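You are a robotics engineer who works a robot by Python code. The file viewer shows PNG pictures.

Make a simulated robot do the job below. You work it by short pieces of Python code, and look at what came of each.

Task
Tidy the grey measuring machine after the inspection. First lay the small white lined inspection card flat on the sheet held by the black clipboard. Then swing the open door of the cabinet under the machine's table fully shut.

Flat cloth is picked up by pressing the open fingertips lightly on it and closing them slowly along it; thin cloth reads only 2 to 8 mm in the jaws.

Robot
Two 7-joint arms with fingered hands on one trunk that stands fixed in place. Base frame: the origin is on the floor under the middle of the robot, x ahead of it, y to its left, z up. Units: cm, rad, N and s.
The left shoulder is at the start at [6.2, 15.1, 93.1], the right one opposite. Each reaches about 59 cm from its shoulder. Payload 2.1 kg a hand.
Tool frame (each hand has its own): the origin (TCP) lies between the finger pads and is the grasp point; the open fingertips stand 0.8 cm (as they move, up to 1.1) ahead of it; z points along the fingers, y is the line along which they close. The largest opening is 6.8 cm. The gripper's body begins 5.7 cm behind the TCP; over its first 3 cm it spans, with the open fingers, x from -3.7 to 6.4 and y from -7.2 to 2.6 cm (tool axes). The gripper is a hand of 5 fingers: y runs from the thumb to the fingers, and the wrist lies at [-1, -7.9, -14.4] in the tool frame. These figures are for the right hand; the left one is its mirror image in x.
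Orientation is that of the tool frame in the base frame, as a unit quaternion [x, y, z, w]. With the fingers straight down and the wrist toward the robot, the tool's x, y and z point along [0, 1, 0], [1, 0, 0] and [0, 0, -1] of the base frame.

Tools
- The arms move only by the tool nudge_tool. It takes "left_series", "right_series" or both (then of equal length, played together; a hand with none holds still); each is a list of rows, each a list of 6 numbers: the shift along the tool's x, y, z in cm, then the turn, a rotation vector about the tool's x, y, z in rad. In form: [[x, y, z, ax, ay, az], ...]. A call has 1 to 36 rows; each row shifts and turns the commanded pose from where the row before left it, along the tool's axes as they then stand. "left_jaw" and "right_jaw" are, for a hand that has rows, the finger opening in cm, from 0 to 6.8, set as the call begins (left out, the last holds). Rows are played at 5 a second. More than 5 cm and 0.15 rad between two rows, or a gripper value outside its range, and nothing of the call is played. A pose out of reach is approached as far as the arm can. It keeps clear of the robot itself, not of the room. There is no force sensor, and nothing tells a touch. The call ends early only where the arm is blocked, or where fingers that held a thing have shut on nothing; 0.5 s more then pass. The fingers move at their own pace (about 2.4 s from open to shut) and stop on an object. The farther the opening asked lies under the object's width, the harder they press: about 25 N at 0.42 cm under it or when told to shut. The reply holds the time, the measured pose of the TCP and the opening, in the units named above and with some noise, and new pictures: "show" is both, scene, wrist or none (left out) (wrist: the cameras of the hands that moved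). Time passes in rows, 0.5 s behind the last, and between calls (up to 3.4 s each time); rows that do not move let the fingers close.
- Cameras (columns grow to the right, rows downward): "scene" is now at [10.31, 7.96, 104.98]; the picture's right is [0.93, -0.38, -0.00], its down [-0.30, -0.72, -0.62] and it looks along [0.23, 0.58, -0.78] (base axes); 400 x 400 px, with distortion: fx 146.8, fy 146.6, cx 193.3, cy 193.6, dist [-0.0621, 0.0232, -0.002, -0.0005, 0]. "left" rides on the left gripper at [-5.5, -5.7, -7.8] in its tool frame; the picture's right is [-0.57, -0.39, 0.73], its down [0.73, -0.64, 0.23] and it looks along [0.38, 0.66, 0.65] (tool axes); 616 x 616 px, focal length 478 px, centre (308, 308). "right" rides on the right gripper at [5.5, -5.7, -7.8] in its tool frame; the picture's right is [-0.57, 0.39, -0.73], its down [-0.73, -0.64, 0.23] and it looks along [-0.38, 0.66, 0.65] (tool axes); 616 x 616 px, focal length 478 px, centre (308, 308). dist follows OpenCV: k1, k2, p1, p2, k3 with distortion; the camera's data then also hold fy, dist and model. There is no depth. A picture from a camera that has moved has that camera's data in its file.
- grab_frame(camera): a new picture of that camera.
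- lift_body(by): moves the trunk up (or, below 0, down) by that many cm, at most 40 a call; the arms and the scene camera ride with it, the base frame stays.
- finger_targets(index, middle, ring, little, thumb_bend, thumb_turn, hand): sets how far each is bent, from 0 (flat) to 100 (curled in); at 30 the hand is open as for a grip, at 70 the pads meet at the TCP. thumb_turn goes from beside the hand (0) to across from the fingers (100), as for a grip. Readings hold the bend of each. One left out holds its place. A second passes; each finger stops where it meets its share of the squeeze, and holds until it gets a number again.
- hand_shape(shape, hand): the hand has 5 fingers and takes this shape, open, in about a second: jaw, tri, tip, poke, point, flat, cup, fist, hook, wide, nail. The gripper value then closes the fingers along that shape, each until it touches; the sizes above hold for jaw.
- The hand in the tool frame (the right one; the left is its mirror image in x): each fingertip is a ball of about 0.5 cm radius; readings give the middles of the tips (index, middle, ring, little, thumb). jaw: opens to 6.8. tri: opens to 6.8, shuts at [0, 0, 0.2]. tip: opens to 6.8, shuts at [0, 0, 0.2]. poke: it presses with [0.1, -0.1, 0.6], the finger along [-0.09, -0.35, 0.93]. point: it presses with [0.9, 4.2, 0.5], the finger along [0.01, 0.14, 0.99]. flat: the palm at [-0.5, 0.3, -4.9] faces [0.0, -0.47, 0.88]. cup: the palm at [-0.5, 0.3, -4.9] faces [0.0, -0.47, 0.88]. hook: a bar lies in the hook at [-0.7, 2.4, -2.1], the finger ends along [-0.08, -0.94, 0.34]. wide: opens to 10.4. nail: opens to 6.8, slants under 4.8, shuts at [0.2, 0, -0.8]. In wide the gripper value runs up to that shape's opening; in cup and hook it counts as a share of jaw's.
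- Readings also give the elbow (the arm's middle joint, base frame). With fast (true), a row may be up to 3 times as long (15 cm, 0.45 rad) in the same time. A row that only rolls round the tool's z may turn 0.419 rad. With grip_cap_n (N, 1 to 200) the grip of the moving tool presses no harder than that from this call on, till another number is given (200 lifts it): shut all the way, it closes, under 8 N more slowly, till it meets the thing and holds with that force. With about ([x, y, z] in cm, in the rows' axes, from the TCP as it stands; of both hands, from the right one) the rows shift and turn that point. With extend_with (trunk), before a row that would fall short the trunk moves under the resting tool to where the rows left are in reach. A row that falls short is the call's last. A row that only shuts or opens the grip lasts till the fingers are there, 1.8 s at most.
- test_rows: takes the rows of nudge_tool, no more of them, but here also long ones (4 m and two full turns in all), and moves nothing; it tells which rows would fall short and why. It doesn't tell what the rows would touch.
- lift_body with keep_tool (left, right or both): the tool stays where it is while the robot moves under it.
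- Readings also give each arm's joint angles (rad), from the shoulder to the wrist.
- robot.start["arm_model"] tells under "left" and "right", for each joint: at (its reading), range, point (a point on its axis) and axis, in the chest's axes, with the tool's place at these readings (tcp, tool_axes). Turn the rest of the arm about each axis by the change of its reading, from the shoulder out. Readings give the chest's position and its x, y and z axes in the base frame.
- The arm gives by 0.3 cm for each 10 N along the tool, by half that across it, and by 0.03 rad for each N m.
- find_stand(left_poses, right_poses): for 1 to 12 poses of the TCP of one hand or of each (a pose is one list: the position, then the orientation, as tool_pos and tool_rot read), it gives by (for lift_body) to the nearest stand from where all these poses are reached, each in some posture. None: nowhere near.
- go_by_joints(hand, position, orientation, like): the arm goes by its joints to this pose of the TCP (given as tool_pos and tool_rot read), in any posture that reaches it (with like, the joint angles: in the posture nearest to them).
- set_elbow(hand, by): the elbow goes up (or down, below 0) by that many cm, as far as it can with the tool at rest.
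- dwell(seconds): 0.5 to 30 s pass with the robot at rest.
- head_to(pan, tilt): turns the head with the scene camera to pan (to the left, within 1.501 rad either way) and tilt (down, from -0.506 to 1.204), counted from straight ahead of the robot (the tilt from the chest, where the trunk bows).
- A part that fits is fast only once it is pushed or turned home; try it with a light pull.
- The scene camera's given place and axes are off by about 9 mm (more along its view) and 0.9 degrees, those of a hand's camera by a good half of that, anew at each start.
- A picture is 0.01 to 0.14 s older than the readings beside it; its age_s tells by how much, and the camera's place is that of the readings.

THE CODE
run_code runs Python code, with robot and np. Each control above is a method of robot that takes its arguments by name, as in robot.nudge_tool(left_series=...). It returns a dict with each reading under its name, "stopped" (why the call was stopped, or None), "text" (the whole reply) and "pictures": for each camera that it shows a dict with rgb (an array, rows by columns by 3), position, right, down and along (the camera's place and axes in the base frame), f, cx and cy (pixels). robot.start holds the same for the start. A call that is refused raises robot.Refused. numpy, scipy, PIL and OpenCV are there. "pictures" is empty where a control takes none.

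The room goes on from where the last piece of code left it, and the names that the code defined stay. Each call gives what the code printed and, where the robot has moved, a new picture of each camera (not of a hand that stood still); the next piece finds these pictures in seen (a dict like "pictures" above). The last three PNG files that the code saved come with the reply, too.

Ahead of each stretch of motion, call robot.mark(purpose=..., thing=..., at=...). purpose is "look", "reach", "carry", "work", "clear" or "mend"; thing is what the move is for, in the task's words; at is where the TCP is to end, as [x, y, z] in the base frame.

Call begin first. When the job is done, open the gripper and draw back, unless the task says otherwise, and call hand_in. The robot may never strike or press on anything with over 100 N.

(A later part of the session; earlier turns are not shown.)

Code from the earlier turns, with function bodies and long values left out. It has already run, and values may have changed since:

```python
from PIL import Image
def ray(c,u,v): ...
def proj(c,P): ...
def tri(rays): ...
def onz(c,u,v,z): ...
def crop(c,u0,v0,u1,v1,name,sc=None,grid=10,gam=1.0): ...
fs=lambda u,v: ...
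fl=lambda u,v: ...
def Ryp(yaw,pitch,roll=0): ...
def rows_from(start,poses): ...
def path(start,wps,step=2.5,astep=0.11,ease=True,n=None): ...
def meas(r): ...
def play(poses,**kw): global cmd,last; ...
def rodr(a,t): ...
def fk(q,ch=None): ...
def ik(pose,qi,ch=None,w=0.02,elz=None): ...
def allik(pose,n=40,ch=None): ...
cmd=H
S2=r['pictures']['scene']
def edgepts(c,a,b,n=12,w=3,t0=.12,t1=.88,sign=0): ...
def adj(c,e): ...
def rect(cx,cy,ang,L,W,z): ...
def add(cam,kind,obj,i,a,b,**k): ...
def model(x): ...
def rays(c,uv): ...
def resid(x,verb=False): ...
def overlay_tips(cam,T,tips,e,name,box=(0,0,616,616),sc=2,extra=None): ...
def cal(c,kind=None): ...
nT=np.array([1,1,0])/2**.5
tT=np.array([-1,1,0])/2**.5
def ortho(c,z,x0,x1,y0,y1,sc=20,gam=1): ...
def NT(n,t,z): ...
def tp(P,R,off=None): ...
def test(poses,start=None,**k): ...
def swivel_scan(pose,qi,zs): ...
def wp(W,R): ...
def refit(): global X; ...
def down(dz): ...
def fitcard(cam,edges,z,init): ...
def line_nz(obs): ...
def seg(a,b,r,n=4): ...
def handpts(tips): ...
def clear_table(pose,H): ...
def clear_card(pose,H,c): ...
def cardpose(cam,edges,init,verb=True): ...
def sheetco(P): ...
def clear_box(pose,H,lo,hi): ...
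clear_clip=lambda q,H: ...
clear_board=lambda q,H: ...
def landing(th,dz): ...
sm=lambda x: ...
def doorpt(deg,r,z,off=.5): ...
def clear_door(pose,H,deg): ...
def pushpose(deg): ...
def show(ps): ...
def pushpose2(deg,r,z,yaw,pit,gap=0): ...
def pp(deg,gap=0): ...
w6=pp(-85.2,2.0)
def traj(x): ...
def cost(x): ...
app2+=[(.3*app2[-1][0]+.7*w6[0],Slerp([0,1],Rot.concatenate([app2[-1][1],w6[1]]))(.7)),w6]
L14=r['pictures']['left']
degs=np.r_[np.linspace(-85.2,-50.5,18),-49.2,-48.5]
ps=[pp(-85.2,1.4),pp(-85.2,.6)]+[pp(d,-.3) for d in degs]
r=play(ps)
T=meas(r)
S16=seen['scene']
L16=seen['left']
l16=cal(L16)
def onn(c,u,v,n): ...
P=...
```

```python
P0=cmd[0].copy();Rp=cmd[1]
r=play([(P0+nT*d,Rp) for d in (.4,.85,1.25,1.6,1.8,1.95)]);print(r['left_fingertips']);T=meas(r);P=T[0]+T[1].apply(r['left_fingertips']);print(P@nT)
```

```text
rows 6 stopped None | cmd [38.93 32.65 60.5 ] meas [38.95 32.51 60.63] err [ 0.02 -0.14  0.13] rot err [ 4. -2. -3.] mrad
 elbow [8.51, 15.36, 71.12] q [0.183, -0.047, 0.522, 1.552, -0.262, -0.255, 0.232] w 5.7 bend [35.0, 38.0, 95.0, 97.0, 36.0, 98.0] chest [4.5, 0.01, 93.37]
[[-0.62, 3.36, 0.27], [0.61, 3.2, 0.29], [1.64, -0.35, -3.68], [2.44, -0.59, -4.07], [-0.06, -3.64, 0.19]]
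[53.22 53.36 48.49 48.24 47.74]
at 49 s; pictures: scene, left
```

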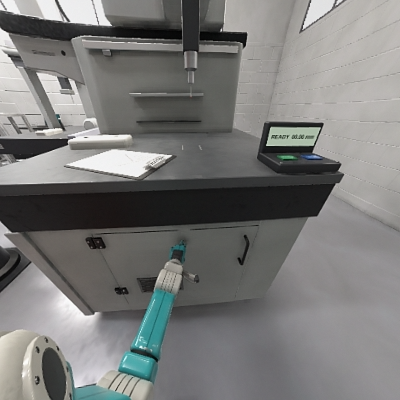

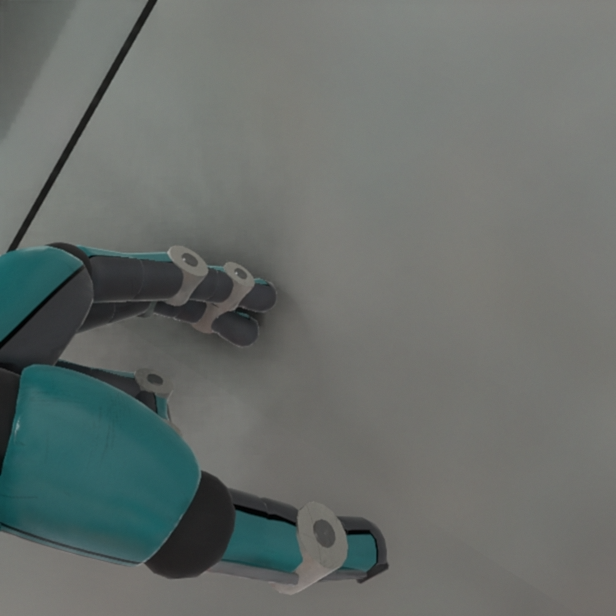

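```python
S17=seen['scene'];L17=seen['left'];l17=cal(L17)
crop(S17,75,210,285,320,'a.png',gam=.7)
crop(L17,0,0,260,300,'b.png',gam=.6,grid=20)
def seam(cam,a,b,n=53.85):
    c=cal(cam)
    for sg in (1,-1):
        E=edgepts(cam,a,b,n=5,w=9,sign=sg,t0=.05,t1=.95);P=np.array([onn(c,*uv,n) for uv in E]);print('t',P@tT,'z',P[:,2])
seam(L17,(153,0),(12,249))
```

```text
t [-10.12  -8.47  -6.73  -4.9   -2.98] z [69.37 69.36 69.36 69.35 69.34]
t [-10.15  -8.49  -6.75  -4.92  -3.  ] z [69.18 69.17 69.17 69.16 69.16]
at 49 s; pictures: a.png, b.png
```

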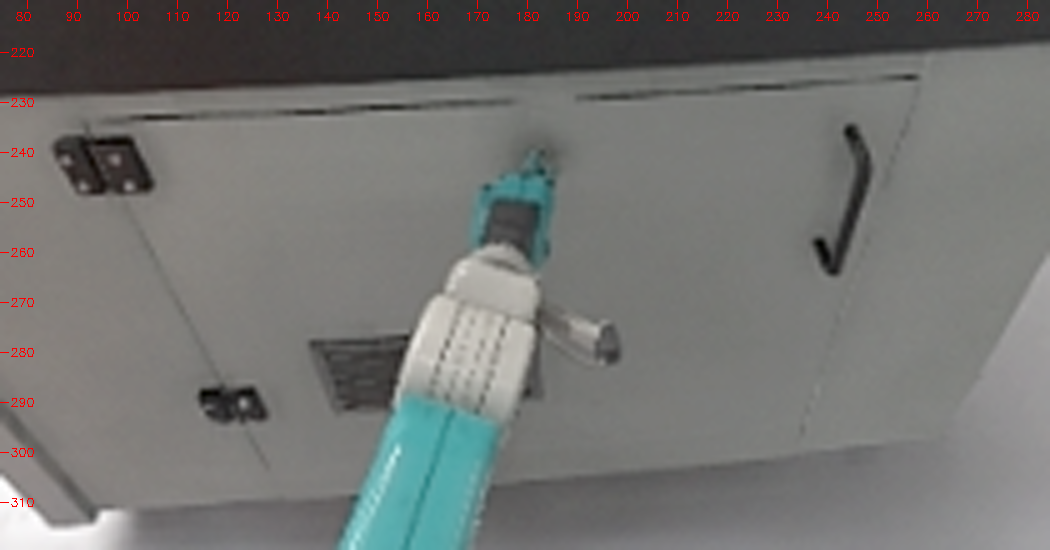

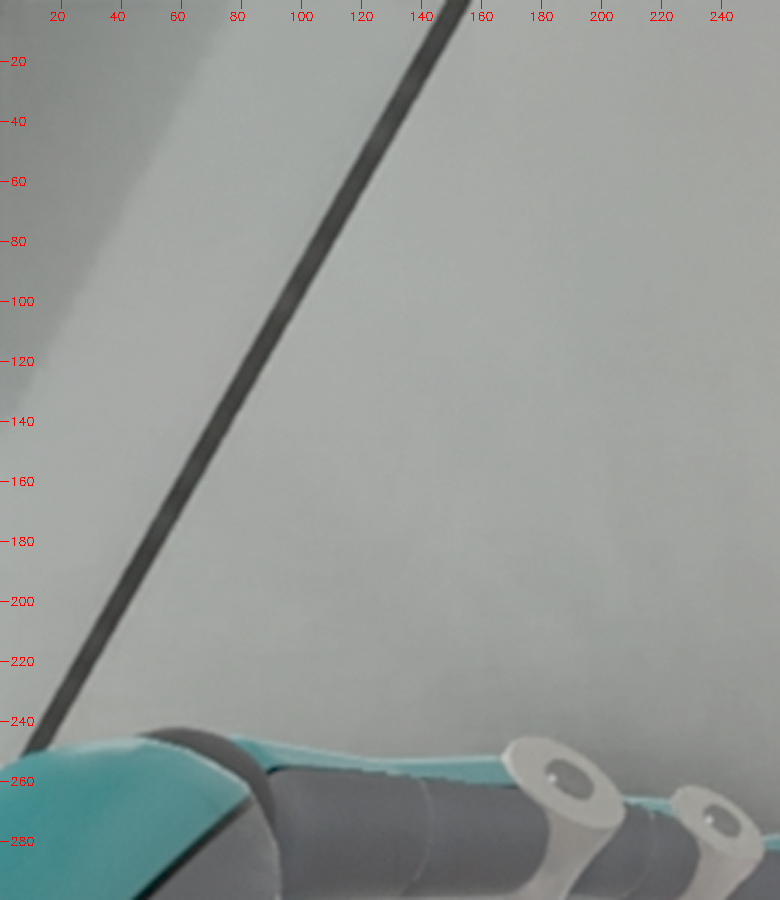

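```python
back=(cmd[0]+NT(-14,5,3),Ryp(15,68))
ps=path(cmd,[(cmd[0]-2*nT,cmd[1]),back],step=2.2);tt=test(ps);print(tt)
assert tt.startswith('every')
robot.mark(purpose='clear',thing='door of the cabinet',at=back[0].round(1).tolist())
r=play(ps,left_jaw=6.8)
r=robot.dwell(seconds=1.5)
S18=robot.grab_frame(camera='scene')['pictures']['scene']
crop(S18,75,210,285,320,'a.png',gam=.7)
crop(S18,50,110,350,190,'b.png',sc=4,gam=2)
d=np.abs(S18['rgb'].astype(int)-S2['rgb'].astype(int)).clip(0,80)*3
Image.fromarray(np.hstack([d,np.abs(S18['rgb'].astype(int)-S17['rgb'].astype(int)).clip(0,80)*3]).astype(np.uint8)).resize((1400,700)).save('c.png')
```

```text
every row is in reach
rows 9 stopped None | cmd [25.5  26.29 63.5 ] meas [25.59 26.31 63.35] err [ 0.09  0.02 -0.15] rot err [-7. -0.  3.] mrad
 elbow [-7.34, 22.5, 77.16] q [-0.632, 0.312, 0.311, 2.288, 0.023, -0.541, 0.492] w 6.44 bend [31.0, 30.0, 95.0, 97.0, 34.0, 98.0] chest [4.49, 0.21, 93.29]
at 53 s; pictures: scene, left, a.png, b.png, c.png
```

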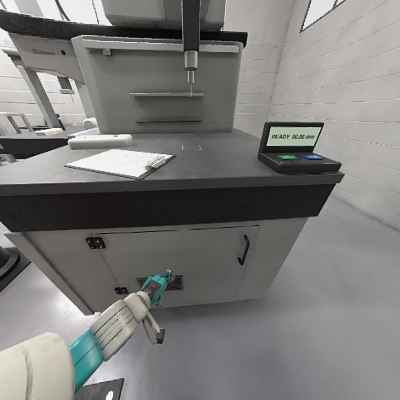

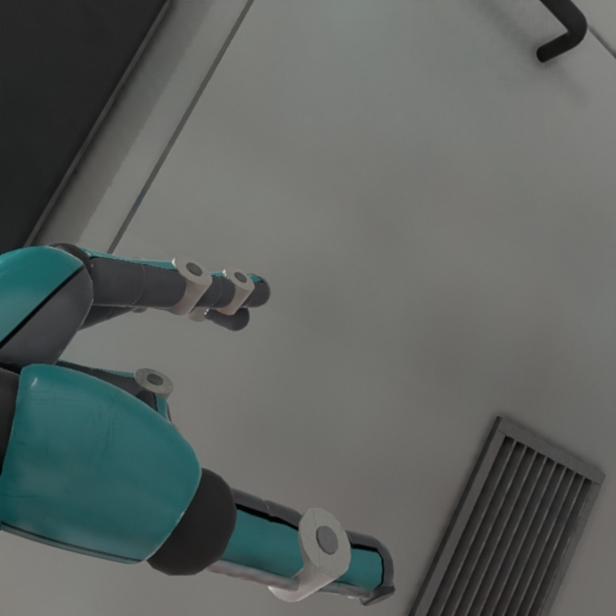

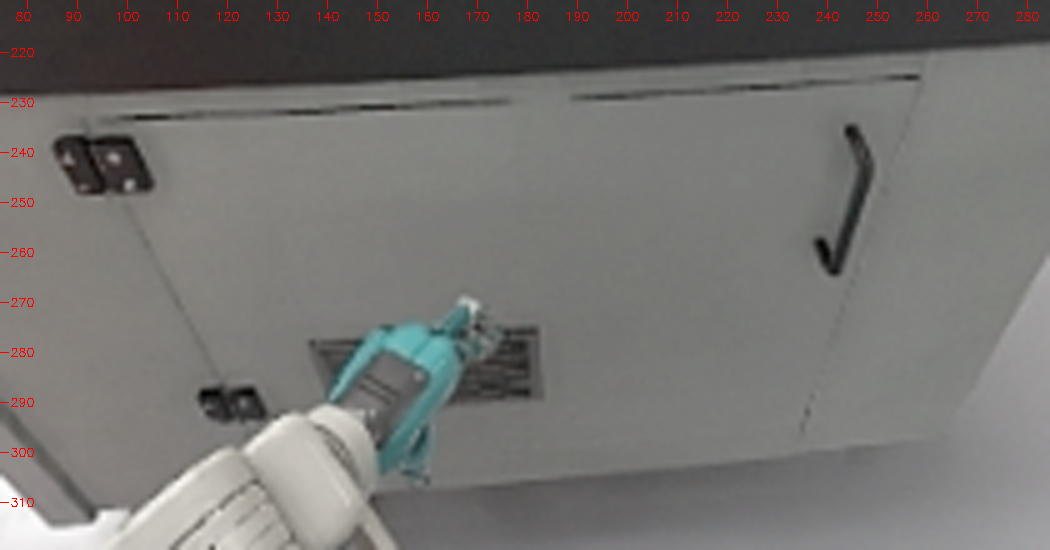

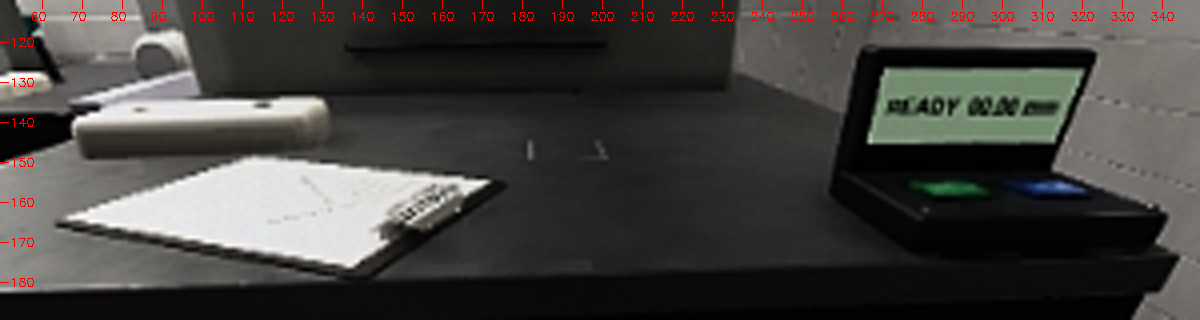

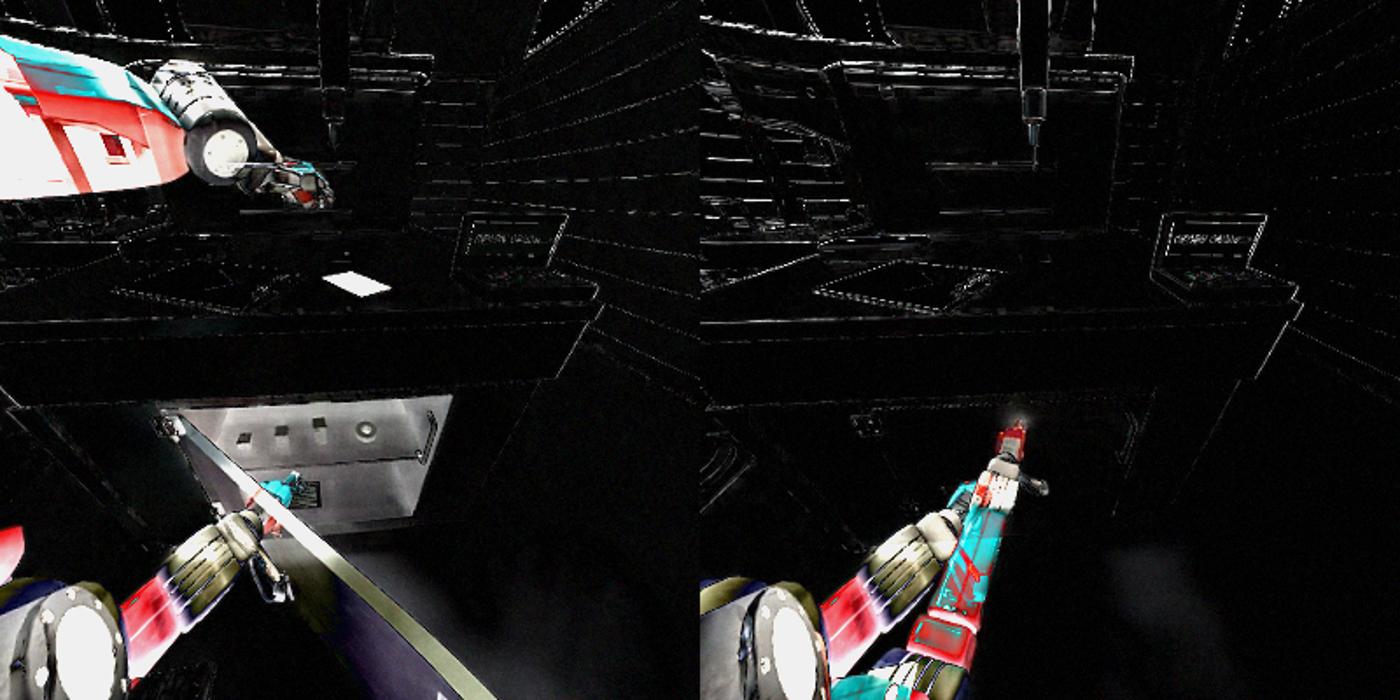

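Request:
hand_in()

```text
Handed in.
```

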